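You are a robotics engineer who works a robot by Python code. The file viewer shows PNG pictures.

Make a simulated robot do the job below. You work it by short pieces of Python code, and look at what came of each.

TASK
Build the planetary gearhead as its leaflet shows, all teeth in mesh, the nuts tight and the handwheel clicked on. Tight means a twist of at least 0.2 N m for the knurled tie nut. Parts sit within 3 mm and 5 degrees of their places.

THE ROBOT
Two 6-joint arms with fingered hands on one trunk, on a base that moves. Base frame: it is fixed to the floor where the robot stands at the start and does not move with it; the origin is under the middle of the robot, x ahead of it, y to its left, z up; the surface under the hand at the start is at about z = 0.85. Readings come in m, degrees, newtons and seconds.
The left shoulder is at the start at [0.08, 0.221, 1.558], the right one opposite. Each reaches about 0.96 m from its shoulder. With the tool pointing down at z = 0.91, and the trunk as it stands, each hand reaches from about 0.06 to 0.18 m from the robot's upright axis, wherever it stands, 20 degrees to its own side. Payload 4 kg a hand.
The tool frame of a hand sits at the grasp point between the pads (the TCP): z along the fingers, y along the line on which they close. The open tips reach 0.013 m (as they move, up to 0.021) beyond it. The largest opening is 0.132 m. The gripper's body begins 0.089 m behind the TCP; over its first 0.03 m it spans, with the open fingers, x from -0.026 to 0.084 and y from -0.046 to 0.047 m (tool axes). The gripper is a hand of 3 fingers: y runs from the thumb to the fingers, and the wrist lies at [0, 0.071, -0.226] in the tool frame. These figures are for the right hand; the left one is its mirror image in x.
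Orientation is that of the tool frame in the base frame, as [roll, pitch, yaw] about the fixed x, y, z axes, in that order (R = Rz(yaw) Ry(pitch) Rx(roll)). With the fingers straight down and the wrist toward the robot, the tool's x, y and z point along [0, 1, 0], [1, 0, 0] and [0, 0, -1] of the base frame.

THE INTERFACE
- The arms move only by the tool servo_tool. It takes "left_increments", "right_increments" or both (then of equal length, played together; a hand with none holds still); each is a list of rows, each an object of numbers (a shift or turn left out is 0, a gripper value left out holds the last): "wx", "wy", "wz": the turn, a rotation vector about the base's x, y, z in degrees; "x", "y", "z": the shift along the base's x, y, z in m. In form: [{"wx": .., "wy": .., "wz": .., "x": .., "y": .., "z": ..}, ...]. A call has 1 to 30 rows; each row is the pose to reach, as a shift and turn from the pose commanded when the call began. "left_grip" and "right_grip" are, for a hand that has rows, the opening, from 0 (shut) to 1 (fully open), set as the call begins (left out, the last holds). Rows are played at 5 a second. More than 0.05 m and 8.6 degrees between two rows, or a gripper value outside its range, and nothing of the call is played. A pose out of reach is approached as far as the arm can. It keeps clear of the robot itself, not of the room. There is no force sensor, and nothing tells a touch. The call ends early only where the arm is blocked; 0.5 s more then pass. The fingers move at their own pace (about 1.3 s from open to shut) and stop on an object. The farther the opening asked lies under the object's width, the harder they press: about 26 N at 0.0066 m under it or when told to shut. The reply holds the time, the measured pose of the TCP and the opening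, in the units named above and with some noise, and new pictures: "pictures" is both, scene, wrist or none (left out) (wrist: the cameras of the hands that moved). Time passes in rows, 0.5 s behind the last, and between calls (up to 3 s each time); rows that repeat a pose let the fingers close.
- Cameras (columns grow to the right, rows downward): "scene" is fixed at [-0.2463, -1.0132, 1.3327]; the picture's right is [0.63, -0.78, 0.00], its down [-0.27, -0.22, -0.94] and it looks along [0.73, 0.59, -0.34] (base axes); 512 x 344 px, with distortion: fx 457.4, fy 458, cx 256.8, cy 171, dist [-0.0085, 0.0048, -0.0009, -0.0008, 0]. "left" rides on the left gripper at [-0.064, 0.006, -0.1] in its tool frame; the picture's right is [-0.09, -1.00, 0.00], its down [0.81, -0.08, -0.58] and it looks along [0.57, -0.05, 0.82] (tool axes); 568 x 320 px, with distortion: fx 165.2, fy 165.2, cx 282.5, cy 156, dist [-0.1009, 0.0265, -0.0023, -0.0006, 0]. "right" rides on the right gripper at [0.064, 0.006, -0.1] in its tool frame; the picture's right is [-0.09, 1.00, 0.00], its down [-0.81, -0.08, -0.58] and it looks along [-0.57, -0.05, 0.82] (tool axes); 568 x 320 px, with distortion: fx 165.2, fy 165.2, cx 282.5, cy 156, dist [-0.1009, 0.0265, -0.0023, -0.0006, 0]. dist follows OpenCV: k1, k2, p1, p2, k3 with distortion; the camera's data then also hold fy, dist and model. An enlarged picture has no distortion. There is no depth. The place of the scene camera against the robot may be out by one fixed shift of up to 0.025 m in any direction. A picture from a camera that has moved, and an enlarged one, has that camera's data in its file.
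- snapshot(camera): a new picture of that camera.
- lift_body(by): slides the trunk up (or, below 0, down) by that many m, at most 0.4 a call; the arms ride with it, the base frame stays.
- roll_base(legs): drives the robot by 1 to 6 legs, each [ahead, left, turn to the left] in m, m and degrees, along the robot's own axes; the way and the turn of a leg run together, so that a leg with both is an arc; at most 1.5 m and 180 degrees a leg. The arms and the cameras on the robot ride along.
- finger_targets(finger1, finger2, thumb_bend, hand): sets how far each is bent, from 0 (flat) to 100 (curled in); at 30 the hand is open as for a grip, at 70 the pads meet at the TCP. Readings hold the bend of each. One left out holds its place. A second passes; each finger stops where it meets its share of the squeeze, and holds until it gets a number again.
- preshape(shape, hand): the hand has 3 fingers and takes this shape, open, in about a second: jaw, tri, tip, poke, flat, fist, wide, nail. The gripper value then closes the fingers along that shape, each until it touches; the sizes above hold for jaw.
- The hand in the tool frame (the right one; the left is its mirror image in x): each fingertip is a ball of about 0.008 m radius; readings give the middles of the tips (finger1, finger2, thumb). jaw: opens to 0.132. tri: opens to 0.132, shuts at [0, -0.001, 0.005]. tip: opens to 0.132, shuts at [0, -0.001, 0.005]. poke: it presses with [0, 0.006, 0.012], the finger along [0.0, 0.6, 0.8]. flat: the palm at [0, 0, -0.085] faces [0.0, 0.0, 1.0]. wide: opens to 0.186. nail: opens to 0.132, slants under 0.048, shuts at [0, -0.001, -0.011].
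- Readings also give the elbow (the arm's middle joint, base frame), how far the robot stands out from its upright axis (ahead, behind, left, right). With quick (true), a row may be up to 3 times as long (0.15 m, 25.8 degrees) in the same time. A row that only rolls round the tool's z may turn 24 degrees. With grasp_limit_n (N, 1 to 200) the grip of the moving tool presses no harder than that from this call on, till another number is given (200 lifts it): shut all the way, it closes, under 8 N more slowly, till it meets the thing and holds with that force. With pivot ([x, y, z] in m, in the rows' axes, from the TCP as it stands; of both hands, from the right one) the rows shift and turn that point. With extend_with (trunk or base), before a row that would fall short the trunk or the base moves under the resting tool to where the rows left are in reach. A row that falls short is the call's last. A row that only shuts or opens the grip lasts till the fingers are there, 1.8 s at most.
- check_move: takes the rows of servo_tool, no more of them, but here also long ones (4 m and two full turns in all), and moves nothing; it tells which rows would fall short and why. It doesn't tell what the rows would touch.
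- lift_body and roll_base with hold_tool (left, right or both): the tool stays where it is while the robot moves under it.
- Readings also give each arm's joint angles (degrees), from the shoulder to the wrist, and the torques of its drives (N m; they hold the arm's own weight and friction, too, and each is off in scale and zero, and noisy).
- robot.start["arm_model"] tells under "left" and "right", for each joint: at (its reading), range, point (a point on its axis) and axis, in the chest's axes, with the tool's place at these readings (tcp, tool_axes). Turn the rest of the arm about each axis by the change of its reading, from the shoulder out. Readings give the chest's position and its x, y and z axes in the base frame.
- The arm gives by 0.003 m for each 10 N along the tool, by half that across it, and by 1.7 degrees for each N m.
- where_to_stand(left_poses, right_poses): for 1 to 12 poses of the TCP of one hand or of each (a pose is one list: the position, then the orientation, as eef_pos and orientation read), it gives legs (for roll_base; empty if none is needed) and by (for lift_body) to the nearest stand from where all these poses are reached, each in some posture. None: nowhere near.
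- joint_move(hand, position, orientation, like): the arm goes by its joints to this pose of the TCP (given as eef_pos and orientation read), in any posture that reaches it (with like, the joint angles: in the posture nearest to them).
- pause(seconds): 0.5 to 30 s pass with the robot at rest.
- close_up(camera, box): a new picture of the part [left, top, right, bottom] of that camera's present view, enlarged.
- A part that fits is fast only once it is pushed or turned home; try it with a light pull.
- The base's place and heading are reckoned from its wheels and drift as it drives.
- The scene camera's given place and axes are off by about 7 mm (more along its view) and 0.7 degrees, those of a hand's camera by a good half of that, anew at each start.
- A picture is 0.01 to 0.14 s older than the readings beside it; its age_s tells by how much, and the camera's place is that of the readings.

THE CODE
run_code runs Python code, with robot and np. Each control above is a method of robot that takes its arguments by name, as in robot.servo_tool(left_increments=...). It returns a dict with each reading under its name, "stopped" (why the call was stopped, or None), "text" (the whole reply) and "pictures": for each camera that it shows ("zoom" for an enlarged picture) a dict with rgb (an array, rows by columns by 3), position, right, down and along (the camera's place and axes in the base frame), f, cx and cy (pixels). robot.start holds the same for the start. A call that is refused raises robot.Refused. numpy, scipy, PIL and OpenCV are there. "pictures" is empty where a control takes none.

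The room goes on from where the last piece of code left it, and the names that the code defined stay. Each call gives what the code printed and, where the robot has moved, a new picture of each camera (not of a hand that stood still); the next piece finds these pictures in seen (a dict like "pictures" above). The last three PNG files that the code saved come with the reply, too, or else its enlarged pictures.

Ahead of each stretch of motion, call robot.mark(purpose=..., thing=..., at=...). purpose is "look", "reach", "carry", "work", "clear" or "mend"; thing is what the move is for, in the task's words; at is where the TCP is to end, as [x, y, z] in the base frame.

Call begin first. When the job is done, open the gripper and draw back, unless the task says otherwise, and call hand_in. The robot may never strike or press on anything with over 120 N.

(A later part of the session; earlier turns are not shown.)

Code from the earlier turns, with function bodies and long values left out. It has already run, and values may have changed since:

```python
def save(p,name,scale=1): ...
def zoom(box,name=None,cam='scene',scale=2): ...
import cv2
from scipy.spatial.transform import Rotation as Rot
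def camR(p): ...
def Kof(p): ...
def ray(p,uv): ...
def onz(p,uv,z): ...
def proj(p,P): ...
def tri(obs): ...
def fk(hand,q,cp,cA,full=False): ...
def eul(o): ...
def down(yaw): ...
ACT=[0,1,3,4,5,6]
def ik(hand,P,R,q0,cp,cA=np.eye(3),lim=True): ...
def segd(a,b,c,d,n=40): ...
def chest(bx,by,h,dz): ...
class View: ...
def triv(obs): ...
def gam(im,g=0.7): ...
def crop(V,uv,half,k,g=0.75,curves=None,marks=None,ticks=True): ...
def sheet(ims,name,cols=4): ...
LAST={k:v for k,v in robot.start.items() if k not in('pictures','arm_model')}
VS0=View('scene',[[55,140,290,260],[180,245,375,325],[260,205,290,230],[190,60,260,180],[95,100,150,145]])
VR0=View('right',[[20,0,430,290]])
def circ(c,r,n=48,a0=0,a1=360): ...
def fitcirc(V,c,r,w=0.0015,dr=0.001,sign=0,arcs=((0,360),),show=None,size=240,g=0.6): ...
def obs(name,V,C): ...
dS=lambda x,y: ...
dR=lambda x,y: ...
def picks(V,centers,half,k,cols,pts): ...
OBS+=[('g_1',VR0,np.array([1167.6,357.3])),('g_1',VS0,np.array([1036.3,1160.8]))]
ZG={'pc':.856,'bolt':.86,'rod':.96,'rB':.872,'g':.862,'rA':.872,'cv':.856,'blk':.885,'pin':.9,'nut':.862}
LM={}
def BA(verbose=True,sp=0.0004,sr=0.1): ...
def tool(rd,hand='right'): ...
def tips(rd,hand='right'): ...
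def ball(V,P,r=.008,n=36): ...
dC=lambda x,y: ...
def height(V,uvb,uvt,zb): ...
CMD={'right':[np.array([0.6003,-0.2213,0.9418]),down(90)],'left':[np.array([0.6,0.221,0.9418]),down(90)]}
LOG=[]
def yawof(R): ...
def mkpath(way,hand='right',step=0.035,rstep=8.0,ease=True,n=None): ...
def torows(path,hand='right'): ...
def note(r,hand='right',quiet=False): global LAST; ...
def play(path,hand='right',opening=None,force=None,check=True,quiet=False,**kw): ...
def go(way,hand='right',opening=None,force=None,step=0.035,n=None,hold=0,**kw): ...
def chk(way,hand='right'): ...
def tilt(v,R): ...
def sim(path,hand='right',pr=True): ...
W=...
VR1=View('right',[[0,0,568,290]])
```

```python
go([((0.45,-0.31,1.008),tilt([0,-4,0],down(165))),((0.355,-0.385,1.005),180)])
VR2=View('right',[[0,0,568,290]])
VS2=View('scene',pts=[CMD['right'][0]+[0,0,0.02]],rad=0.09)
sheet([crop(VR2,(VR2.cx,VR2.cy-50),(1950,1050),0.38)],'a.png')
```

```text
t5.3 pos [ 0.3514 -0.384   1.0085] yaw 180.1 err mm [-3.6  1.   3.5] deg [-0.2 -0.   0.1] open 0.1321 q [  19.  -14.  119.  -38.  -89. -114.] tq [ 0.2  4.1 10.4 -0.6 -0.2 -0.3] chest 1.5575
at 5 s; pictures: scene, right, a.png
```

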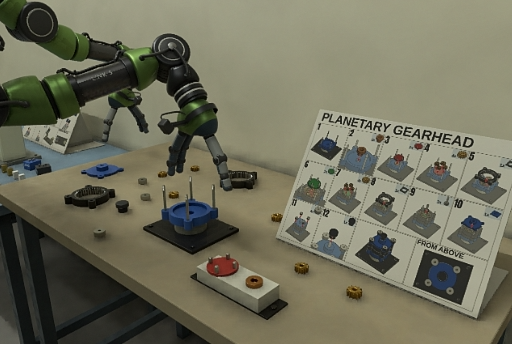

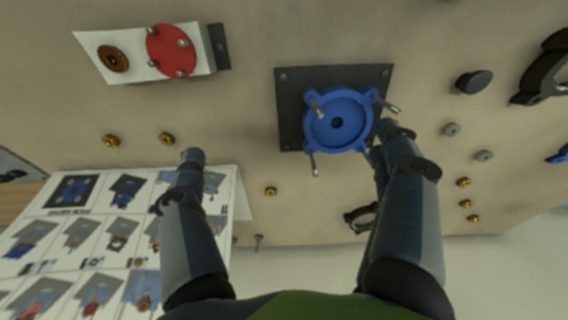

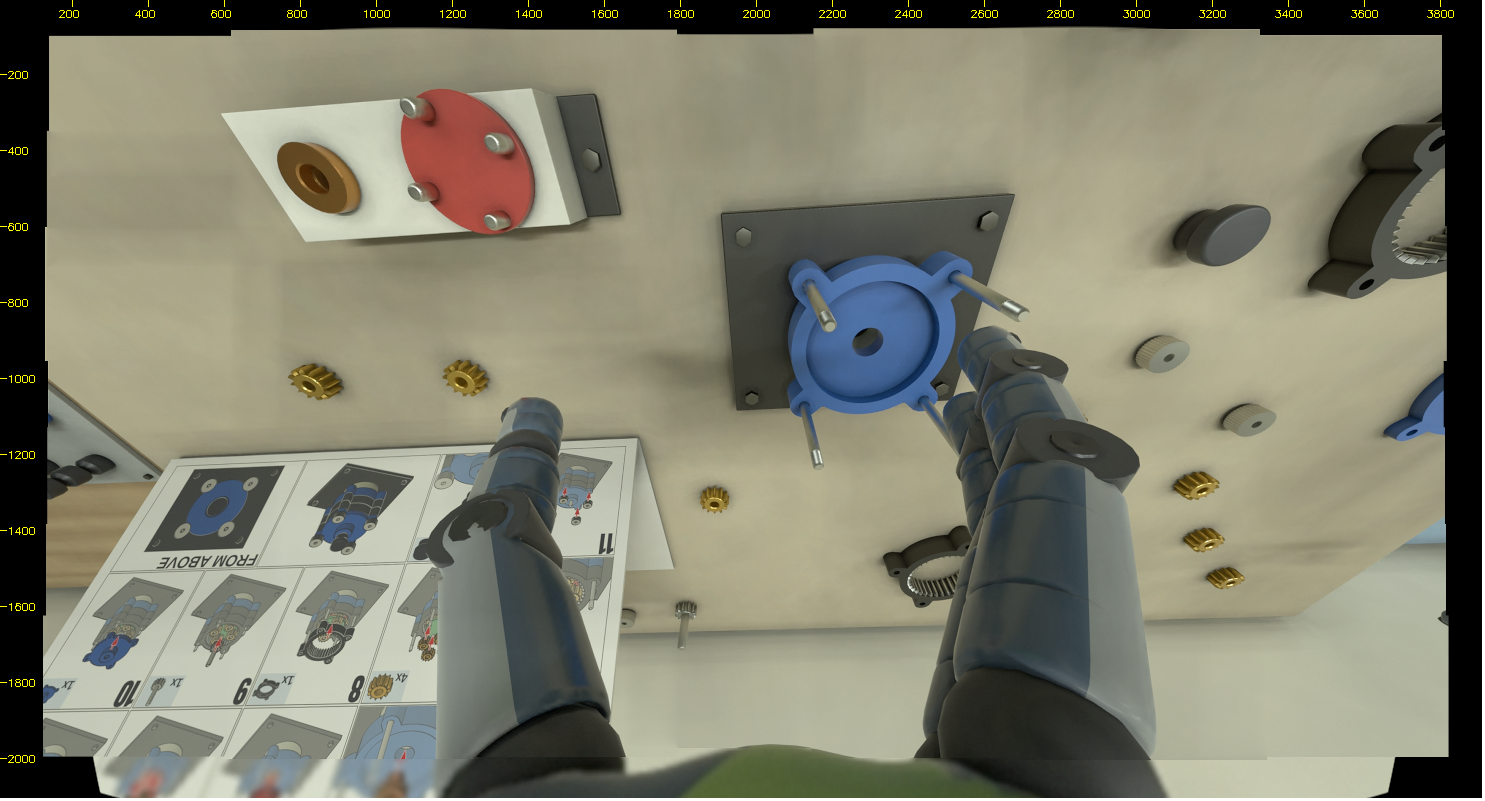

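```python
n1=['rod_pp','rod_pm','bolt_pp','bolt_pm','pc_pp','pc_pm','rB_0','rB_1','rB_3']
c1=[VR1.proj(LM[n])[0] for n in n1]
sheet([crop(VR1,c,48,2.5,marks=[c]) for c in c1],'a.png',5)
n2=['rod_mm','rod_mp','rod_pm','bolt_mp','bolt_pm','bolt_pp','pc_mm','pc_mp','pc_pm','rB_1','rB_2','rB_3']
c2=[VR2.proj(LM[n])[0] for n in n2]
for u in [(221,113),(305,241),(570,224),(531,88),(591,160),(743,237)]: c2.append(np.array([u[0]/.38+round(VR2.cx-1950),u[1]/.38+round(VR2.cy-50-1050)]))
sheet([crop(VR2,c,40,3,marks=[c]) for c in c2],'b.png',6)
```

```text
at 5 s; pictures: a.png, b.png
```

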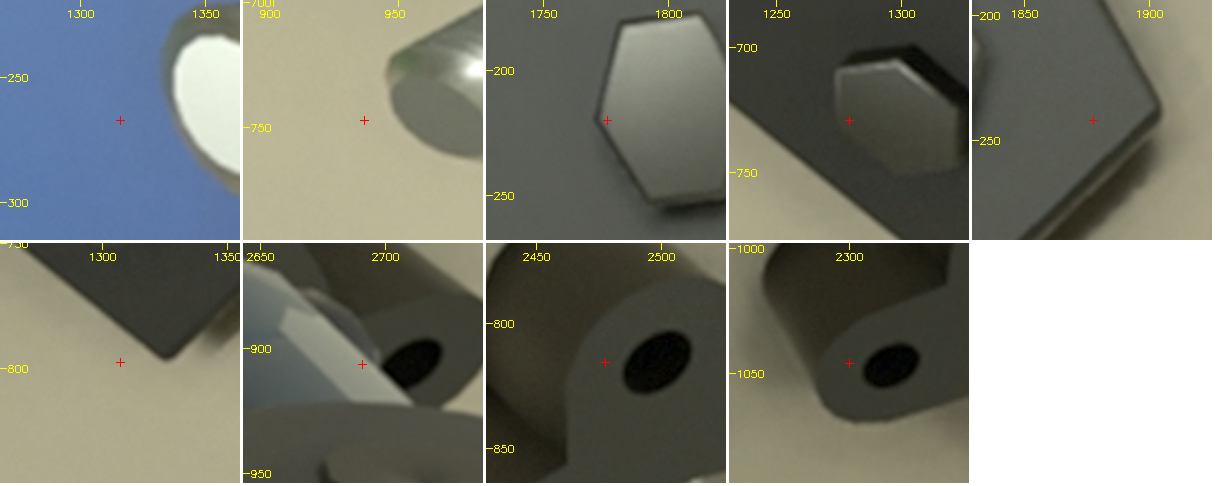

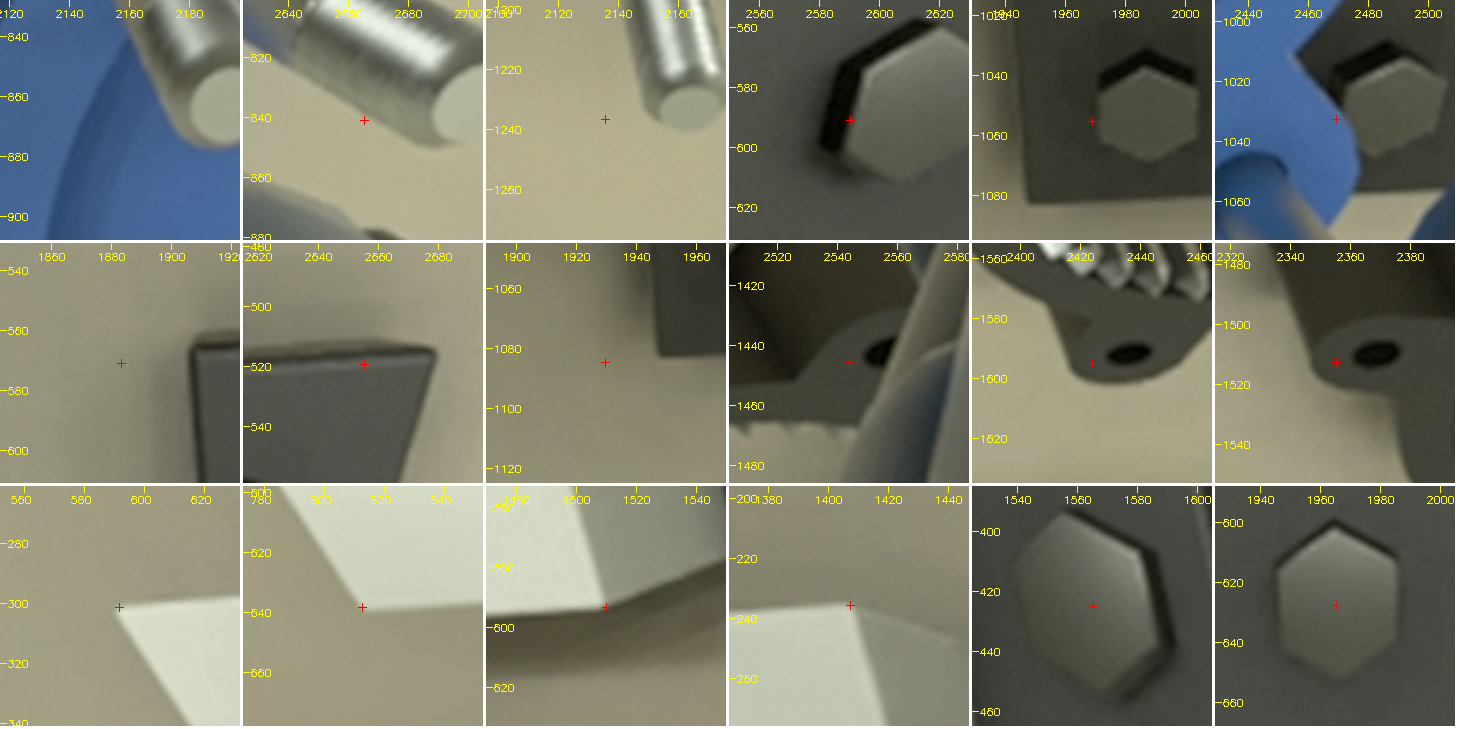

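```python
def setobs(n,V,uv):
    global OBS
    OBS=[o for o in OBS if not(o[0]==n and o[1] is V)];OBS.append((n,V,np.array(uv,float)))
for nm,uv in picks(VR1,c1,48,2.5,5,{'pc_pp':(1159,110),'pc_pm':(166,360),'bolt_pm':(898,119),'rB_1':(657,362),'rB_3':(891,365)}).items(): setobs(nm,VR1,uv)
for nm,uv in picks(VR2,c2,40,3,6,{'rod_pm':(684,107),'bolt_pm':(1147,114),'bolt_pp':(1394,108),'pc_mm':(191,347),'pc_mp':(437,349),'pc_pm':(659,357),'rB_2':(1130,354),'rB_3':(1376,354),'blk_mm':(114,606),'blk_pm':(363,611),'blk_pp':(604,608),'blk_mp':(852,605),'bolt_mm':(1336,607)}).items(): setobs(nm,VR2,uv)
for nm,u in zip(['blk_mm','blk_pm','blk_pp','blk_mp'],[(996,692),(1290,489),(449,82),(147,242)]): setobs(nm,VS0,dC(*u))
BA()
RAD={'rod':(.0019,.0003,0),'rB':(.0032,.0003,1),'rA':(.0032,.0003,1),'cv':(.0032,.0003,1),'bolt':(.0048,.0006,0),'g':(.005,.0003,0),'pin':(.0027,.0005,0)}
def auto(V,names,sh,w=0.001,size=160):
    for n in names:
        r,dr,sg=RAD[n.split('_')[0]];C,rr=fitcirc(V,LM[n],r,w=w,dr=dr,sign=sg,show=sh,size=size);cv2.putText(sh[-1],n,(2,size-4),0,.4,(0,255,255));setobs(n,V,V.proj(C)[0])
sh=[]
auto(VR1,['rod_pp','rod_pm','bolt_pp'],sh);auto(VR2,['rod_mm','rod_mp','rod_pm','bolt_mp'],sh)
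sheet(sh,'a.png',8);BA()
```

```text
scene [ 0.46 -0.22 -0.12] [ 7.3  4.9 -4.7] sd [0.06 0.19 0.08] [3.6 3.4 5.4]
right [ 0.22 -0.13  0.09] [-3.5 -2.1 -4.6] sd [0.08 0.14 0.16] [1.  2.4 2.5]
left [ 0. -0. -0.] [-0. -0. -0.] sd [0.3 0.3 0.3] [3. 3. 3.]
 view right [0.03 0.03 0.01] [ 0.09  0.04 -0.01]
 view right [-0.02  0.07  0.01] [-0.22 -0.08 -0.14]
 view right [ 0.08 -0.05 -0.04] [0.12 0.05 0.15]
rms 0.26 big: []
{'blk': 0.8825, 'bolt': 0.8625, 'g': 0.8641, 'pc': 0.8583, 'rB': 0.8705, 'rod': 0.9632}
scene [ 0.46 -0.22 -0.11] [ 7.2  4.3 -6.6] sd [0.06 0.18 0.08] [3.5 3.4 5. ]
right [ 0.22 -0.09  0.11] [-3.6 -1.9 -5.7] sd [0.07 0.13 0.16] [1.  2.5 2.3]
left [0. 0. 0.] [ 0. -0. -0.] sd [0.3 0.3 0.3] [3. 3. 3.]
 view right [0.04 0.06 0.  ] [ 0.11  0.01 -0.07]
 view right [-0.03  0.02  0.02] [-0.28 -0.06 -0.24]
 view right [ 0.09 -0.02 -0.04] [0.16 0.05 0.33]
rms 0.28 big: []
{'blk': 0.8831, 'bolt': 0.8631, 'g': 0.8647, 'pc': 0.8589, 'rB': 0.8711, 'rod': 0.964}
at 5 s; pictures: a.png
```

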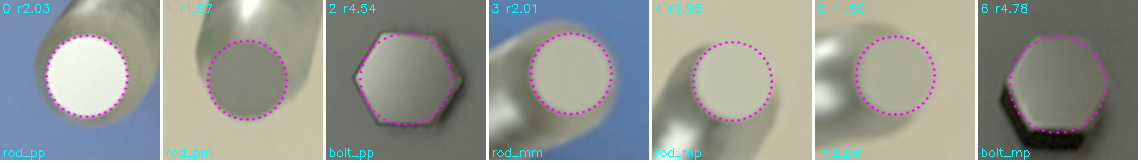

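```python
def ownproj(V,Ptool):
    p,R=tool(V.rd);return p+np.atleast_2d(Ptool)@R.T
T0=tips(VR0.rd);T2=tips(VR2.rd)
d0=VR0.d.copy();VR0.d=np.zeros(6)
ims=[crop(VR0,VR0.proj(P)[0],110,1.8,curves=[ball(VR0,P)]) for P in T0];VR0.d=d0
sheet(ims+[crop(VS0,VS0.proj(P)[0],40,4.95,curves=[ball(VS0,P)]) for P in T0]+[crop(VS2,VS2.proj(P)[0],45,4.4,curves=[ball(VS2,P)]) for P in T2],'a.png',3)
print(VR0.rd['right_fingertips'],VR1.rd['right_fingertips'],VR2.rd['right_fingertips'])
```

```text
[[0.0122, 0.0738, 0.005], [-0.0123, 0.0744, 0.0048], [0.0006, -0.075, 0.0038]] [[0.0122, 0.0738, 0.005], [-0.0123, 0.0744, 0.0048], [0.0006, -0.075, 0.0038]] [[0.0122, 0.0738, 0.005], [-0.0123, 0.0744, 0.0048], [0.0006, -0.075, 0.0038]]
at 5 s; pictures: a.png
```

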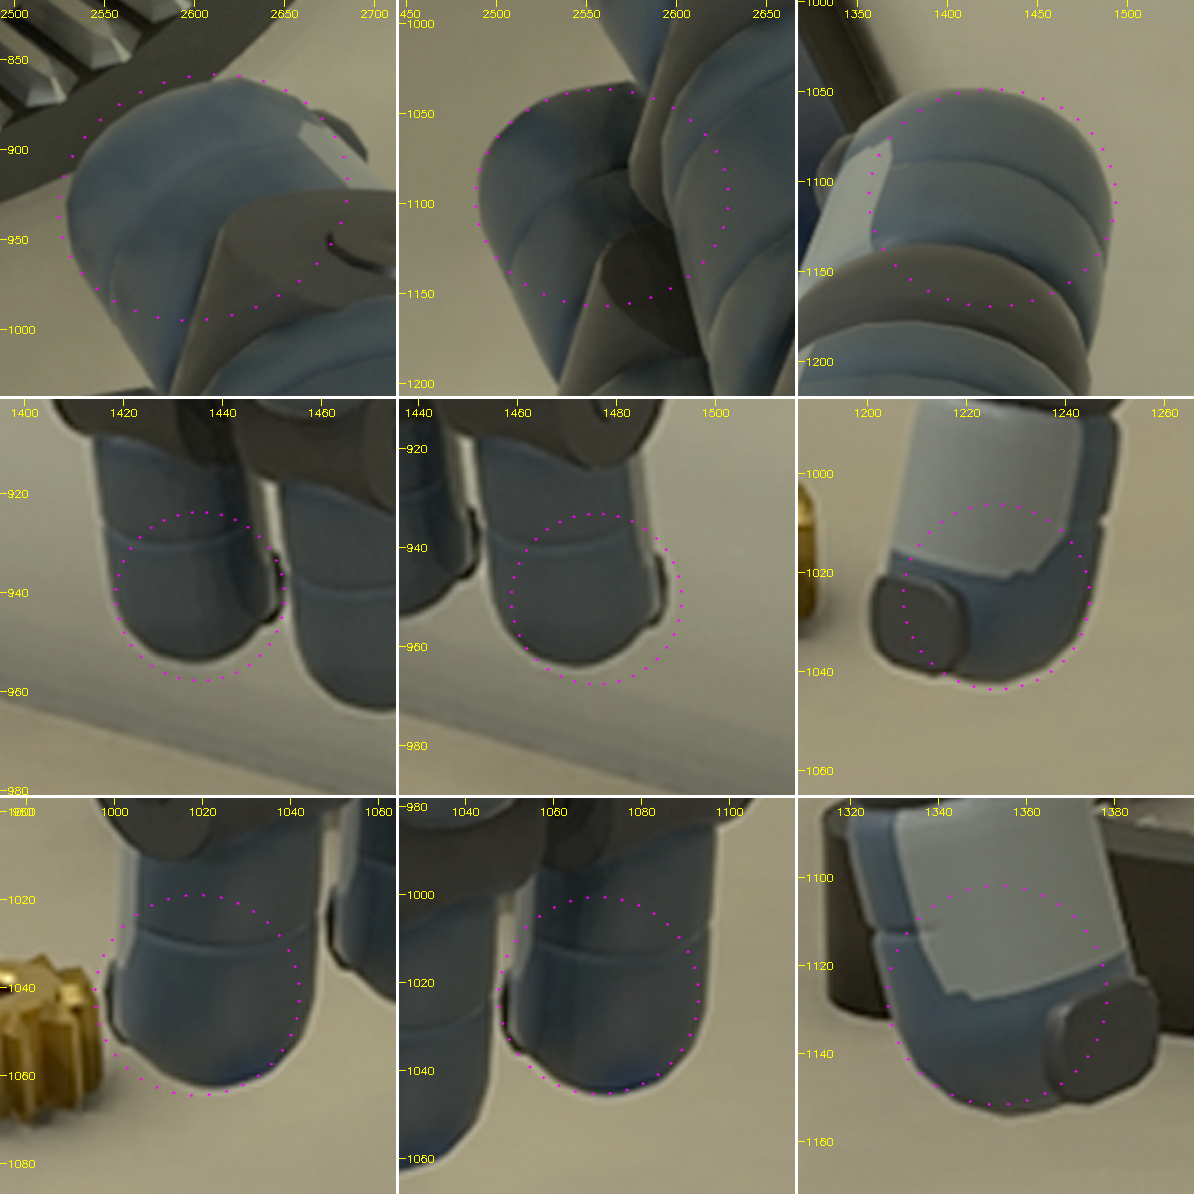

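```python
FIX=[]
for P,o in zip(T0,[(2,2),(1,-2),(-2,0)]): FIX.append((VR0,P,VR0.proj(P,d=np.zeros(6))[0]+o,3.,True))
for P,o in zip(T0,[(-2,-3.5),(-4,-3.5),(-1,-1)]): FIX.append((VS0,P,VS0.proj(P)[0]+o,2.,True))
for P,o in zip(T2,[(3,-2),(1,0),(-1,2)]): FIX.append((VS2,P,VS2.proj(P)[0]+o,2.,True))
BA()
HC=np.mean([LM['rod_'+k] for k in ['mm','mp','pm','pp']],0);print('HC',HC,np.linalg.norm(LM['rod_pp']-HC),np.degrees(np.arctan2(*(LM['rod_pp']-HC)[1::-1])))
def fit3(Vs,c,r,w=.002,dr=.001,sh=None,it=2,**k):
    c=np.array(c,float)
    for i in range(it):
        F=[fitcirc(V,c,r,w=w,dr=dr,show=sh if i==it-1 else None,**k) for V in Vs]
        c,e=triv([(V,V.proj(f[0])[0]) for V,f in zip(Vs,F)]);w=min(w,.001)
    return c,np.array([f[1] for f in F])*1e3,e*1e3
sh=[];zb=ZG['blk']
bc=np.mean([LM['blk_'+k] for k in ['mm','mp','pm','pp']],0);print(bc,[LM['blk_'+k] for k in ['mm','mp','pm','pp']])
print('bush',fit3([VR2,VS0],VS0.onz(dC(945,430),zb+.008),.0145,sh=sh))
print('red',fit3([VR2,VS0],VS0.onz(dC(507,230),zb+.005),.0297,sh=sh))
print('cav',fit3([VR2,VS0],[HC[0],HC[1],.902],.038,w=.004,sh=sh))
print('bore',fit3([VR2,VS0],[HC[0],HC[1],.894],.009,w=.004,sh=sh))
sheet(sh,'a.png',4)
```

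```text
scene [ 0.41 -0.13 -0.08] [ 5.8  3.8 -7.7] sd [0.05 0.09 0.06] [1.7 1.  2.1]
right [ 0.22 -0.16  0.16] [-3.4 -2.  -5.3] sd [0.07 0.09 0.08] [0.4 0.3 0.3]
left [ 0. -0.  0.] [-0.  0.  0.] sd [0.3 0.3 0.3] [3. 3. 3.]
 view right [ 0.03  0.03 -0.  ] [ 0.27  0.   -0.15]
 view right [-0.03  0.03  0.01] [-0.29 -0.13 -0.32]
 view right [ 0.1   0.01 -0.05] [0.01 0.05 0.42]
rms 0.69 big: [('fix', 'right', -1, [-0.8, -2.3]), ('fix', 'right', -1, [0.2, 2.3]), ('fix', 'scene', -1, [0.7, 2.2]), ('fix', 'scene', -1, [2.7, 2.2]), ('fix', 'scene', -1, [-2.8, 1.3]), ('fix', 'scene', -1, [1.4, -2.9])]
{'blk': 0.8828, 'bolt': 0.8626, 'g': 0.8641, 'pc': 0.8584, 'rB': 0.8704, 'rod': 0.9636}
HC [ 0.3828 -0.3147  0.9636] 0.05419924259678319 42.786816177355846
[ 0.2732 -0.5515  0.8828] [array([ 0.2424, -0.6256,  0.8828]), array([ 0.2482, -0.4753,  0.8828]), array([ 0.2982, -0.6277,  0.8828]), array([ 0.3041, -0.4776,  0.8828])]
bush (array([ 0.2716, -0.5936,  0.8906]), array([14.9132, 14.9819]), array([0.0258, 0.0258]))
red (array([ 0.2752, -0.5156,  0.888 ]), array([30.5051, 29.5806]), array([0.0584, 0.0584]))
cav (array([ 0.3827, -0.3148,  0.9041]), array([38.3889, 38.4074]), array([0.0273, 0.0273]))
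bore (array([ 0.3827, -0.3147,  0.8961]), array([9.1815, 9.2273]), array([0.0786, 0.0786]))
at 5 s; pictures: a.png
```

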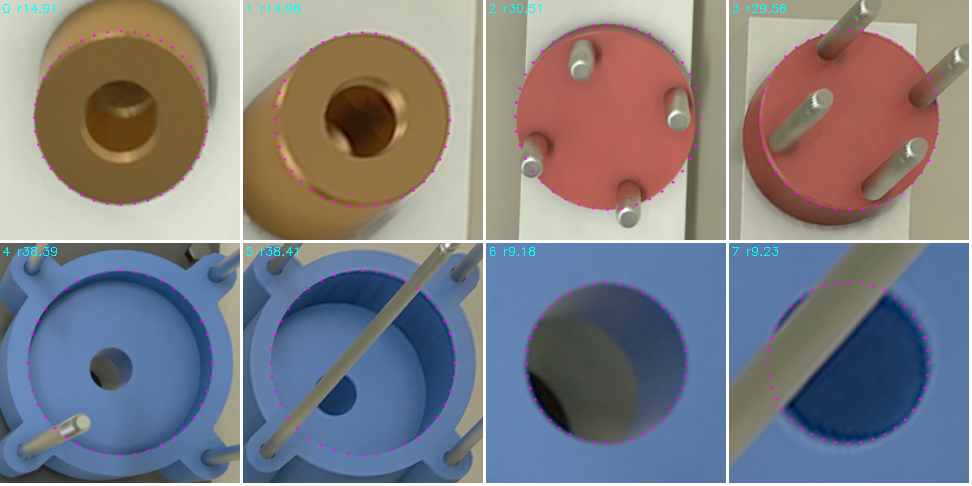

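```python
HC=np.array([0.3827,-0.3147,0.9041]);ZT=0.8522;HY=177.8
BUSH=np.array([0.2716,-0.5936,0.8906])
def off(hand='right'): return np.array(LAST[hand+'_eef_pos'])-CMD[hand][0]
o=off()
go([((0.30,-0.52,0.975),HY),(np.array([0.2716,-0.5948,0.915])-o,HY)],opening=0.044)
print(LAST['right_fingertips'],LAST['right_bend'])
VR3=View('right',pts=[BUSH,[0.275,-0.516,0.888],[0.395,-0.6,0.86],[0.39,-0.72,0.86]],rad=0.035)
VS3=View('scene',pts=[CMD['right'][0]+[0,0,0.03]],rad=0.08)
sheet([crop(VR3,(VR3.cx+200,VR3.cy),(1000,700),0.6,curves=[ball(VR3,P) for P in tips(LAST)]+[circ(BUSH,.015)])],'a.png')
sheet([crop(VS3,VS3.proj(CMD['right'][0]+[0,0,0.03])[0],(300,260),1.6,curves=[ball(VS3,P) for P in tips(LAST)])],'b.png')
```

```text
t7.9 pos [ 0.2715 -0.5956  0.9127] yaw 178.0 err mm [-3.7  0.2  1.2] deg [ 0.1 -0.1  0.2] open 0.0427 q [  58.   -3.   92.  -25.  -57. -138.] tq [-0.1  6.7 10.3 -0.3 -0.1 -0.2] chest 1.5575 
[[0.0116, 0.0304, 0.0055], [-0.0121, 0.0306, 0.0064], [0.0012, -0.0315, 0.0043]] [57.0, 57.0, 57.0]
at 8 s; pictures: scene, right, a.png, b.png
```

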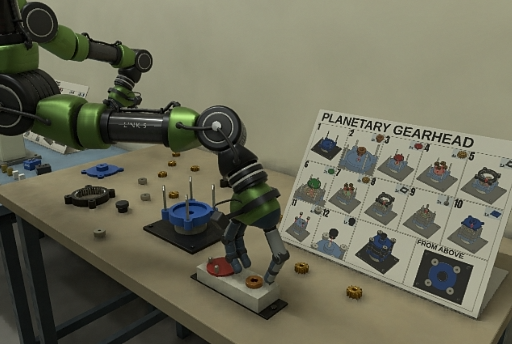

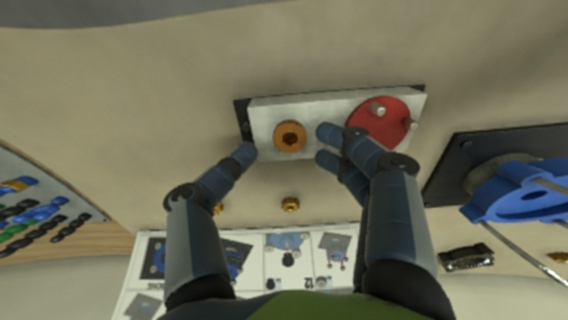

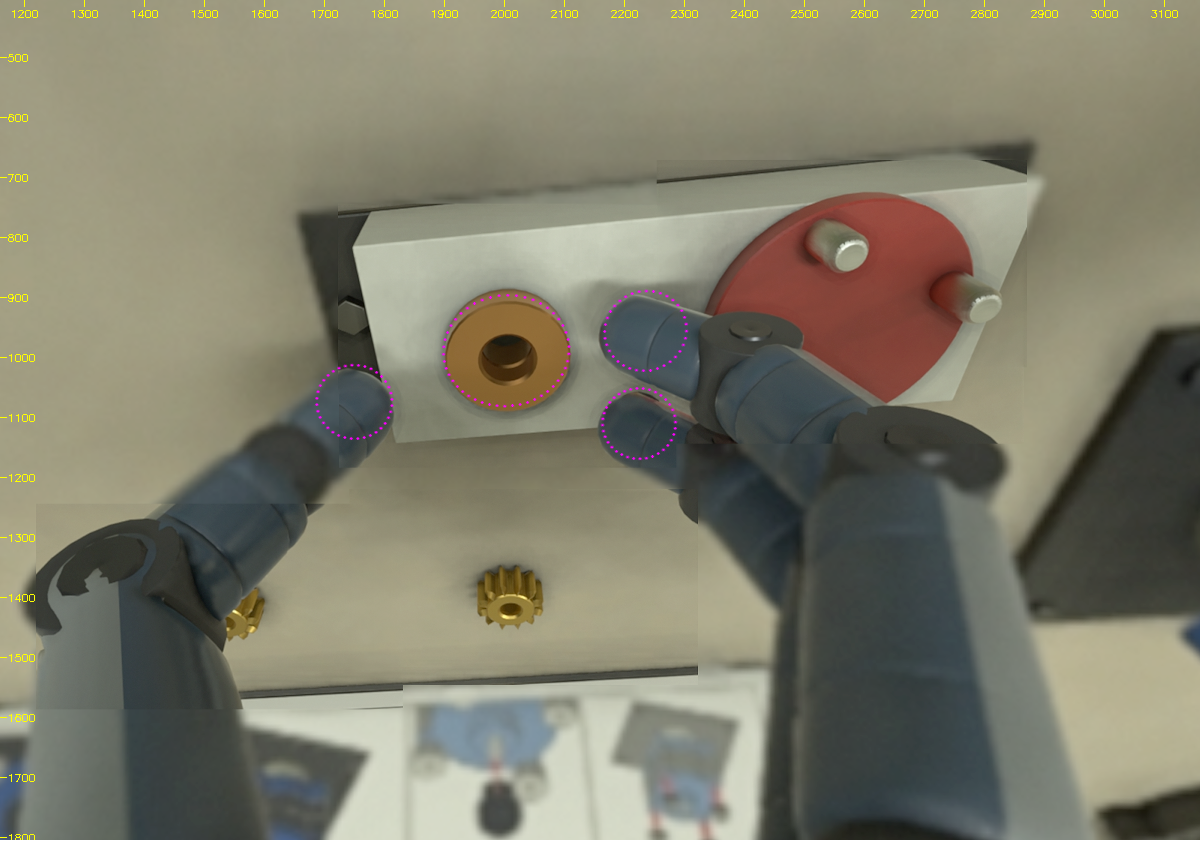

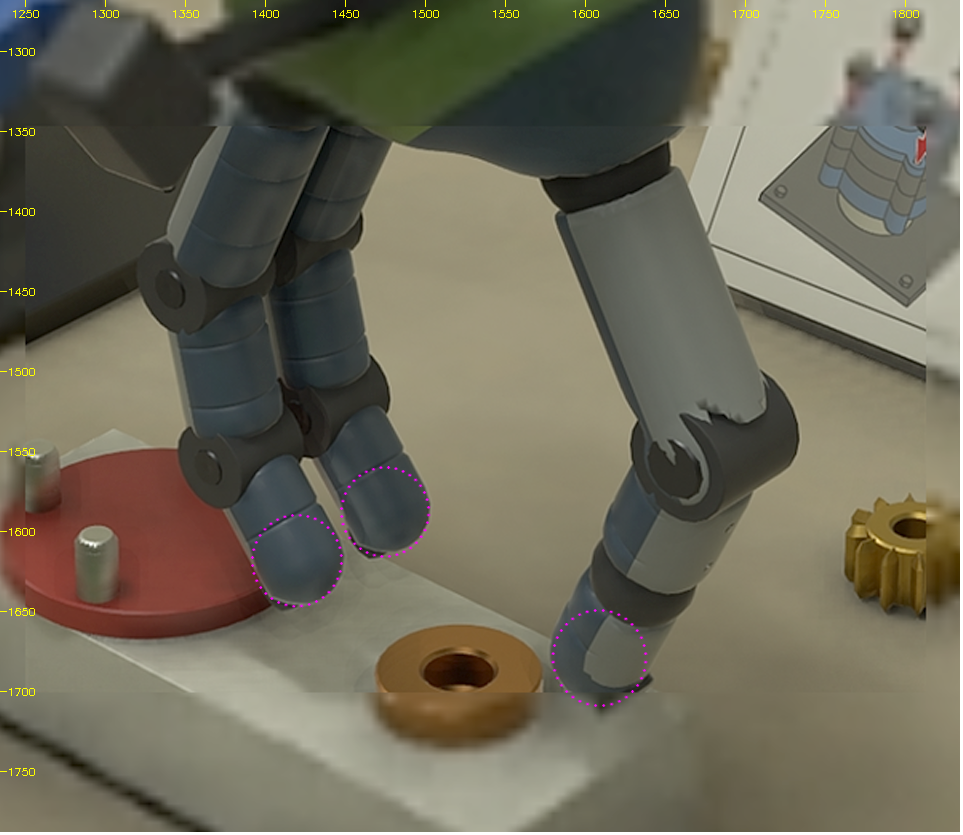

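```python
o3=np.round(np.array([VR3.cx+200,VR3.cy])-[1000,700]);d3=lambda x,y:o3+np.array([x,y])/.6
os3=np.round(VS3.proj(CMD['right'][0]+[0,0,0.03])[0]-[300,260]);ds3=lambda x,y:os3+np.array([x,y])/1.6
sh=[]
ZG['bush']=.8906;LM['bush_0']=BUSH.copy();RAD['bush']=(.0058,.0005,0)
for i,a in enumerate([17,107,197,287]): LM['pin_%d'%i]=np.array([.2752+.024*np.cos(np.radians(a)),-.5156+.024*np.sin(np.radians(a)),.900])
auto(VR2,['pin_0','pin_1','pin_2','pin_3','bush_0'],sh,w=.002);auto(VR3,['pin_1','pin_2','bush_0'],sh,w=.002);auto(VS0,['bush_0'],sh)
for i,t in zip([1,0,3,2],[(341,108),(582,56),(674,176),(423,232)]): setobs('pin_%d'%i,VS0,dC(*t))
sheet(sh,'a.png',9)
c3=[VR3.proj(LM[n])[0] for n in ['blk_mm','blk_pm','blk_pp','blk_mp']]
VR3.addpts([LM['blk_mp'],LM['blk_pp']],.005)
sheet([crop(VR3,c,40,3,marks=[c]) for c in c3],'b.png',6)
```

```text
at 8 s; pictures: a.png, b.png
```

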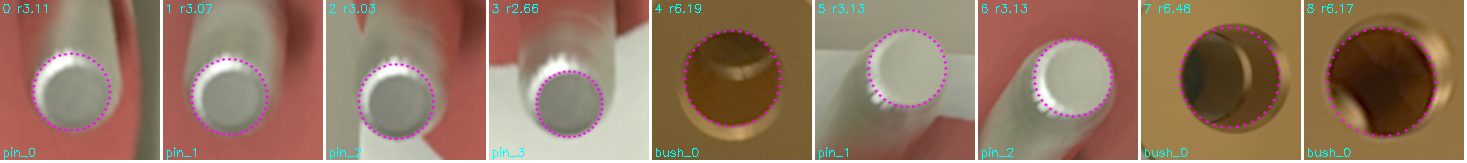

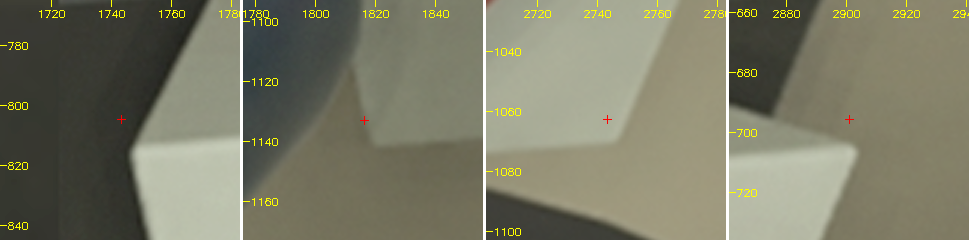

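```python
OBS=[o for o in OBS if o[0]!='bush_0'];RAD['pin']=(.00265,0,0)
sh=[];auto(VR2,['pin_0','pin_1','pin_2','pin_3'],sh,w=.0015);auto(VR3,['pin_1','pin_2'],sh,w=.002);sheet(sh,'a.png',9)
for nm,uv in picks(VR3,c3,40,3,4,{'blk_mm':(130,151),'blk_pm':(374,147),'blk_pp':(617,142),'blk_mp':(857,151)}).items(): setobs(nm,VR3,uv)
BA()
p,R=tool(VR3.rd)
for nm,a,b in [('f1 distal cap',(752,331),(208,467)),('f1 mid cap',(920,445),(170,290)),('thumb cap',(110,565),(675,472))]:
    X,e=triv([(VR3,d3(*a)),(VS3,ds3(*b))]);print(nm,(R.T@(X-p)*1e3).round(1),e*1e3)
print('bush',fit3([VR2,VS0,VR3],BUSH,.0149,dr=0,w=.001))
print([ (np.degrees(np.arctan2(*(LM['pin_%d'%i]-np.mean([LM['pin_%d'%j] for j in range(4)],0))[1::-1]))) for i in range(4)],np.mean([LM['pin_%d'%j] for j in range(4)],0),np.linalg.norm(LM['pin_0']-LM['pin_2'])/2)
for h,c,Rc,rd in LOG:
    P,Rk=fk('right',rd['right_joint angles'],rd['chest position'],rd['chest axes']);print((np.array(rd['right_eef_pos'])-P)*1e3,(c-P)*1e3)
```

```text
scene [ 0.41 -0.19 -0.11] [ 6.7  3.5 -5.9] sd [0.05 0.07 0.05] [1.2 0.9 1.4]
right [ 0.24 -0.12  0.1 ] [-3.5 -2.  -5.2] sd [0.07 0.08 0.07] [0.3 0.3 0.3]
left [-0. -0. -0.] [ 0.  0. -0.] sd [0.3 0.3 0.3] [3. 3. 3.]
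 view right [0.02 0.05 0.  ] [ 0.13  0.01 -0.1 ]
 view right [-0.03  0.02  0.02] [-0.26 -0.11 -0.31]
 view right [ 0.09  0.   -0.02] [0.44 0.01 0.49]
 view right [-0.01  0.04 -0.03] [-0.41  0.01 -0.26]
rms 0.86 big: [('pin_0', 'right', 2, [0.9, -2.2]), ('pin_1', 'right', 2, [-0.6, 3.8]), ('pin_2', 'right', 2, [-0.6, 2.6]), ('pin_1', 'right', 3, [2.0, 0.4]), ('fix', 'right', -1, [0.7, 2.9]), ('fix', 'scene', -1, [1.5, 2.4]), ('fix', 'scene', -1, [3.5, 2.5]), ('fix', 'scene', -1, [-3.6, 1.6]), ('fix', 'scene', -1, [0.8, -2.2])]
{'blk': 0.8832, 'bolt': 0.8629, 'g': 0.8644, 'pc': 0.8587, 'pin': 0.9015, 'rB': 0.8707, 'rod': 0.9637}
f1 distal cap [ 20.   43.4 -12.8] [0.0823 0.0823]
f1 mid cap [ 20.1  51.7 -45.4] [0.0257 0.0257]
thumb cap [ 10.6 -55.3 -46.7] [0.2574 0.2574]
bush (array([ 0.2723, -0.5935,  0.891 ]), array([14.9, 14.9, 14.9]), array([0.1835, 0.0856, 0.1249]))
[np.float64(17.662153598693976), np.float64(107.70488548250454), np.float64(-162.34328901136666), np.float64(-72.3086976167886)] [ 0.2753 -0.5163  0.9015] 0.023949862587572146
[ 3.0146  0.5671 -2.307 ] [ 3.9146 -0.4329 -3.807 ]
[2.4755 1.2    0.3384] [ 6.0755  0.2    -3.1616]
[ 2.7572  0.3359 -0.6212] [ 6.4572  0.1359 -1.8212]
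at 8 s; pictures: a.png
```

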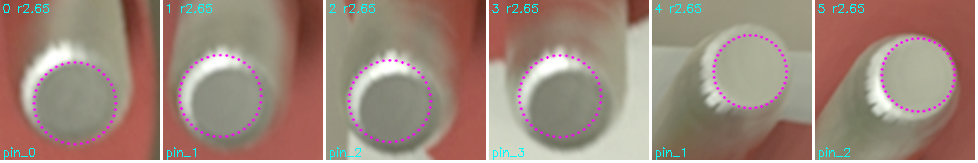

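```python
OBS=[o for o in OBS if not o[0].startswith('pin')];BA(False)
def truetool(V):
    p,R=tool(V.rd);Rd=Rot.from_rotvec(V.d[:3]).as_matrix();return V.t0+V.d[3:]+Rd@(p-V.t0),Rd@R
OFF=truetool(VR3)[0]-CMD['right'][0];print(OFF)
tgt=np.array([0.2722,-0.5947,0.8966])
go([(tgt-OFF,None)],step=0.006)
go([(tgt-OFF,None)],opening=0.0,force=15,n=1)
print(LAST['right_fingertips'],LAST['right_bend'])
VR4=View('right',pts=[BUSH],rad=0.03);VS4=View('scene',pts=[BUSH],rad=0.03)
sheet([crop(VR4,VR4.proj(BUSH)[0],(350,250),1),crop(VS4,VS4.proj(BUSH)[0],(140,100),2.5)],'a.png')
```

```text
[-0.0042  0.0001  0.0008]
t9.0 pos [ 0.2747 -0.5947  0.8974] yaw 178.0 err mm [-1.7  0.1  1.6] deg [ 0.1 -0.1  0.2] open 0.0427 q [  58.   -3.   90.  -26.  -55. -136.] tq [ 0.5  7.   9.6 -0.4  0.  -0.2] chest 1.5579 
t10.9 pos [ 0.2744 -0.5944  0.8999] yaw 178.0 err mm [-2.   0.4  4.1] deg [-0.  -0.1  0.2] open 0.0194 q [  57.   -3.   90.  -26.  -55. -136.] tq [ 0.1  6.1  7.8 -0.2 -0.1 -0.2] chest 1.5582 
[[0.0119, 0.016, 0.0038], [-0.0118, 0.0148, 0.0042], [0.0, -0.014, 0.0015]] [66.0, 66.0, 65.0]
at 11 s; pictures: scene, right, a.png
```

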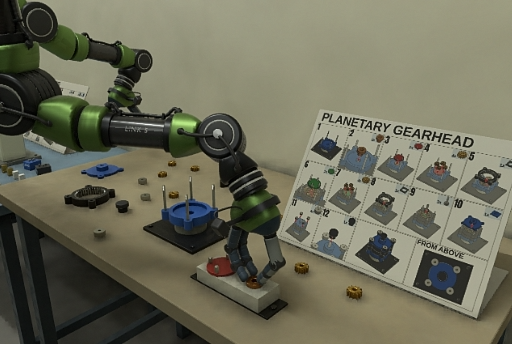

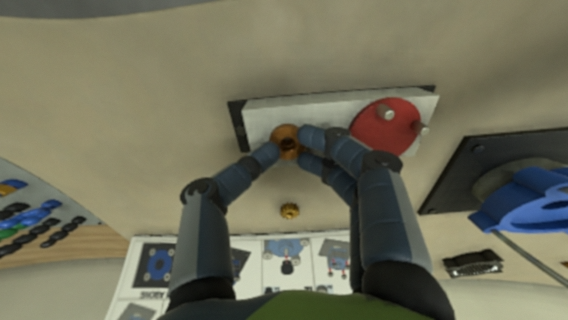

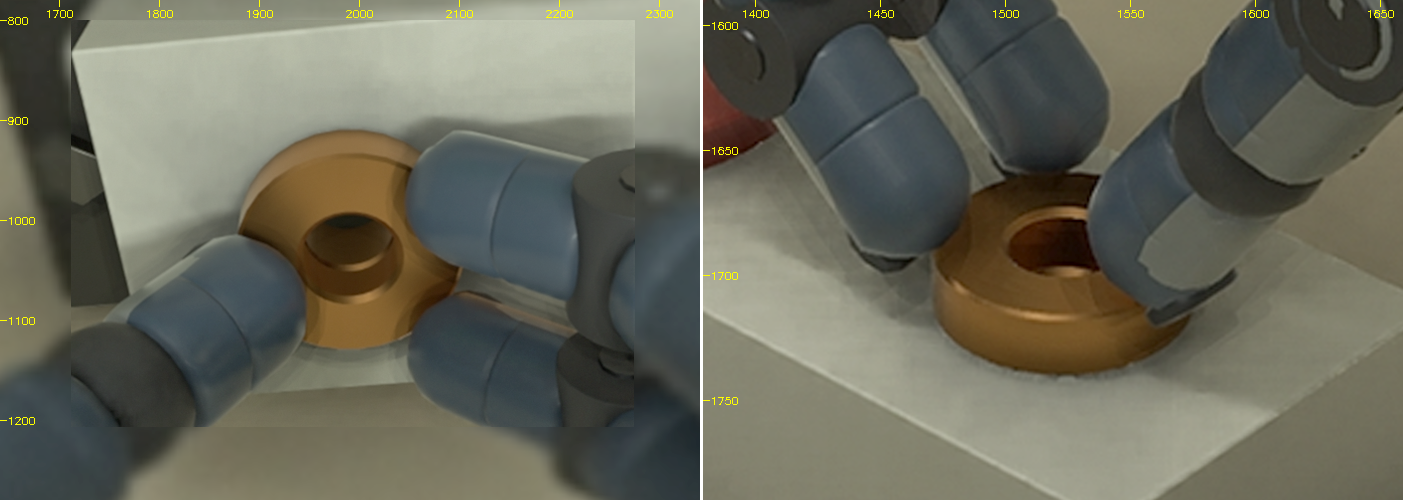

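```python
sh=[]
C,r=fitcirc(VR4,BUSH,.0149,w=.002,dr=0,arcs=[(-40,30),(150,215)],show=sh);print(C)
C2,r=fitcirc(VR4,BUSH,.0065,w=.002,dr=0.0003,show=sh);print(C2,r)
p,R=tool(LAST);print((R.T@(C-p))*1e3)
sheet(sh+[crop(VS4,VS4.proj(BUSH)[0]-[0,10],(110,80),5,curves=[ball(VS4,P) for P in tips(LAST)])],'a.png',3)
print(LAST['text'])
```

```text
[ 0.2726 -0.594   0.8906]
[ 0.2722 -0.5936  0.8906] 0.006385185185185185
[1.8731 0.3785 9.2967]
time: 10.9
left_eef_pos: [0.6, 0.2215, 0.9434]
left_orientation: [-179.9, 0.0, 90.0]
left_opening: 0.1319
left_shape: jaw
left_bend: [30.0, 30.0, 30.0]
left_fingertips: [[-0.0118, 0.0745, 0.0055], [0.0116, 0.074, 0.0053], [-0.0001, -0.0751, 0.0042]]
left_joint angles: [0.0, 39.3, 0.0, 36.2, 0.0, -115.5, 0.0]
left_joint torques: [1.19, 19.57, -0.44, 5.6, -0.01, -0.47, -0.28]
left_elbow: [0.3487, 0.2225, 1.2918]
right_eef_pos: [0.2744, -0.5944, 0.8999]
right_orientation: [-180.0, 0.1, 178.0]
right_opening: 0.0194
right_shape: jaw
right_bend: [66.0, 66.0, 65.0]
right_fingertips: [[0.0119, 0.016, 0.0038], [-0.0118, 0.0148, 0.0042], [0.0, -0.014, 0.0015]]
right_joint angles: [57.4, -2.8, 0.0, 89.8, -26.1, -55.2, -136.3]
right_joint torques: [0.12, 6.07, -0.35, 7.79, -0.17, -0.09, -0.17]
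right_elbow: [0.0899, -0.2357, 1.1817]
right joints allow a turn about the tool's z of: [110.0, -20.0]
trunk travel left (down, up): [-0.811, 0.029]
robot x, y, heading: [-0.0017, -0.0028, 0.3]
stands out: [0.726, 0.29, 0.293, 0.655]
chest position: [0.0037, 0.0002, 1.5582]
chest axes: [[1.0, 0.0, -0.0021], [0.0, 1.0, -0.0001], [0.0021, 0.0001, 1.0]]
at 11 s; pictures: none, as the robot has not moved
```

```python
sheet([crop(VS4,VS4.proj(BUSH)[0]-[0,25],(130,90),5,curves=[ball(VS4,P) for P in tips(LAST)]),],'a.png',3)
print(tips(LAST))
```

```text
[[ 0.2631 -0.578   0.8961]
 [ 0.2867 -0.58    0.8957]
 [ 0.2739 -0.6084  0.8984]]
at 11 s; pictures: a.png
```

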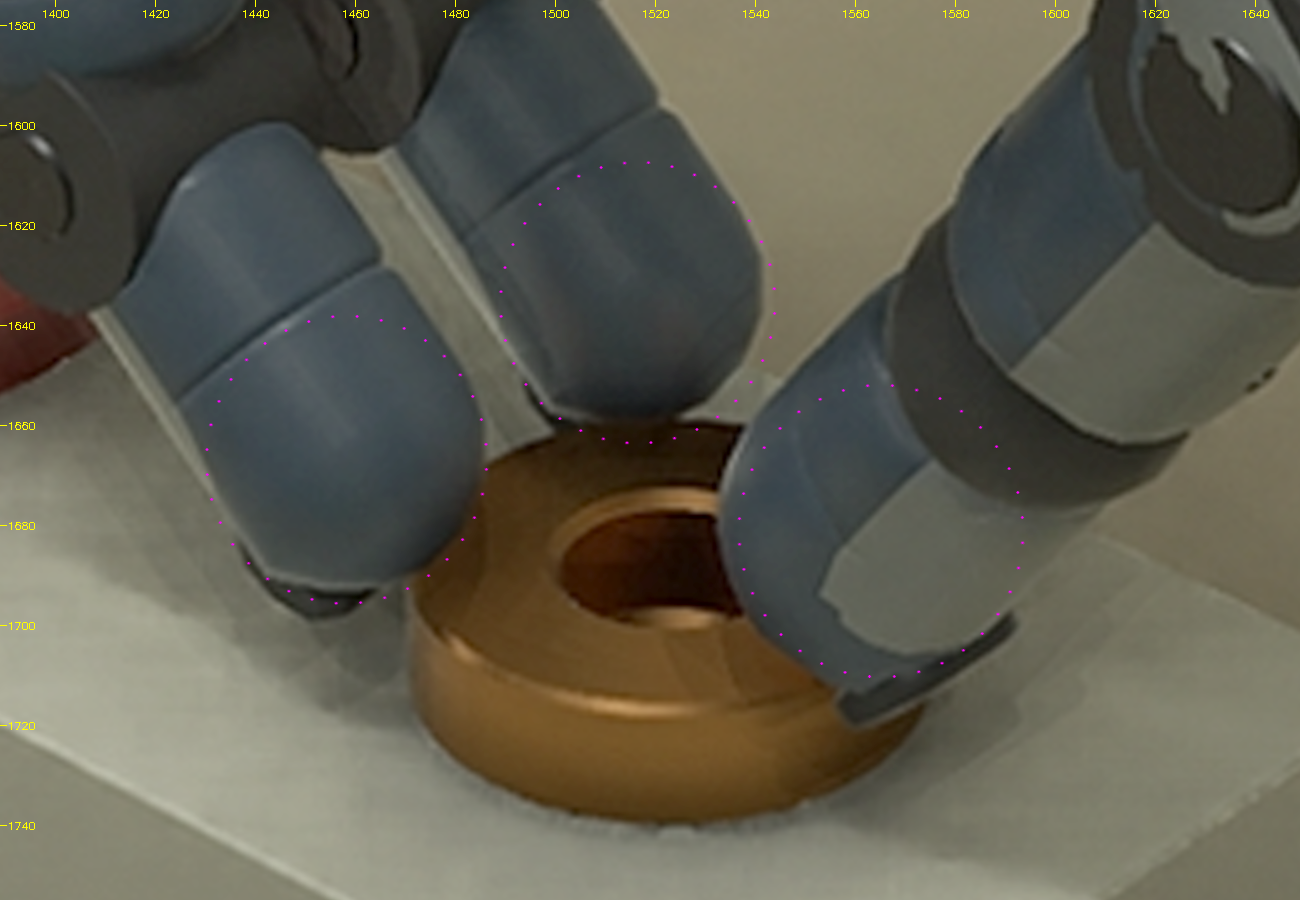

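```python
robot.mark(purpose='mend',thing='bush',at=[0.2722,-0.5947,0.896])
c=CMD['right'][0].copy()
go([(c+[-0.002,0,0],None)],opening=0.038,n=3)
print(LAST['right_fingertips'],LAST['right_bend'])
go([(c+[-0.002,0,-0.003],None)],n=2)
print(LAST['right_fingertips'],LAST['right_bend'])
VR4=View('right',pts=[BUSH],rad=0.03);VS4=View('scene',pts=[BUSH],rad=0.03)
sheet([crop(VS4,VS4.proj(BUSH)[0]-[0,10],(140,90),5,curves=[ball(VS4,P) for P in tips(LAST)]),],'a.png',3)
print(tips(LAST))
```

```text
t12.6 pos [ 0.2728 -0.5957  0.8979] yaw 178.0 err mm [-1.6 -0.9  2.1] deg [ 0.1 -0.1  0.2] open 0.0386 q [  58.   -3.   90.  -26.  -55. -136.] tq [ 0.8  6.8 10.5 -0.2  0.  -0.2] chest 1.5568 
[[0.0123, 0.0261, 0.0038], [-0.0125, 0.0271, 0.005], [0.0003, -0.0273, 0.0047]] [58.0, 59.0, 58.0]
t13.2 pos [ 0.2716 -0.5941  0.8966] yaw 177.9 err mm [-2.8  0.7  3.8] deg [-0.  -0.1  0.1] open 0.0386 q [  58.   -3.   89.  -26.  -55. -136.] tq [-0.8  6.2  8.  -0.  -0.1 -0.1] chest 1.5569 
[[0.0123, 0.0261, 0.0038], [-0.0125, 0.0271, 0.005], [0.0003, -0.0273, 0.0047]] [58.0, 59.0, 58.0]
[[ 0.2603 -0.5676  0.8928]
 [ 0.2851 -0.5675  0.8916]
 [ 0.2703 -0.6214  0.8919]]
at 13 s; pictures: scene, right, a.png
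```

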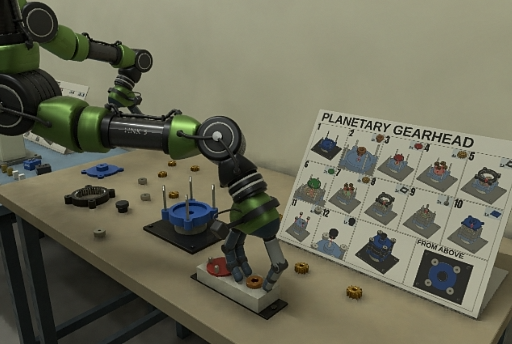

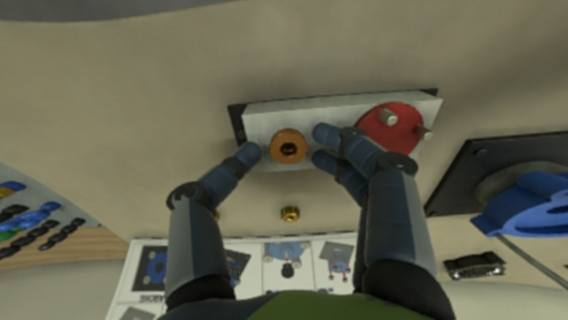

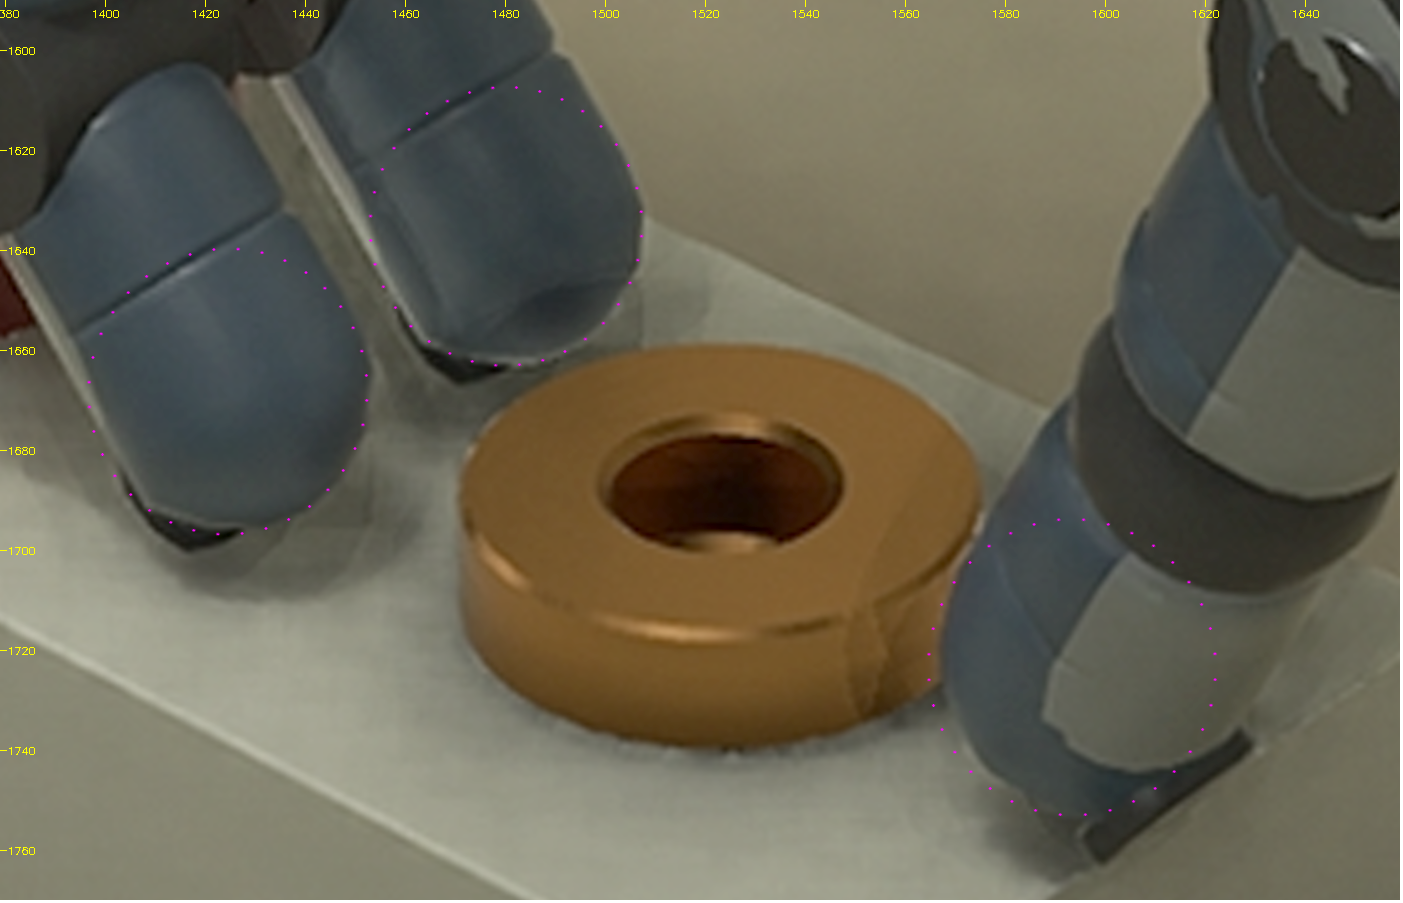

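```python
go([(CMD['right'][0],None)],opening=0.0,force=6,n=1)
print(LAST['right_fingertips'],LAST['right_bend'])
VR4=View('right',pts=[BUSH],rad=0.03);VS4=View('scene',pts=[BUSH],rad=0.03)
sheet([crop(VS4,VS4.proj(BUSH)[0]-[0,10],(140,90),2.8,curves=[ball(VS4,P) for P in tips(LAST)]),crop(VR4,VR4.proj(BUSH)[0],(300,250),1)],'a.png',3)
print(tips(LAST))
```

```text
t14.1 pos [ 0.2717 -0.5945  0.8969] yaw 178.1 err mm [-2.7  0.3  4.1] deg [-0.1 -0.1  0.3] open 0.0235 q [  58.   -3.   89.  -26.  -54. -136.] tq [ 0.8  5.7  7.4  0.  -0.4 -0.2] chest 1.5581 
[[0.0119, 0.0199, 0.0047], [-0.0116, 0.021, 0.005], [0.0001, -0.0204, 0.0031]] [63.0, 62.0, 63.0]
[[ 0.2605 -0.5742  0.8921]
 [ 0.284  -0.5739  0.8919]
 [ 0.2709 -0.6149  0.8938]]
at 14 s; pictures: scene, right, a.png
```

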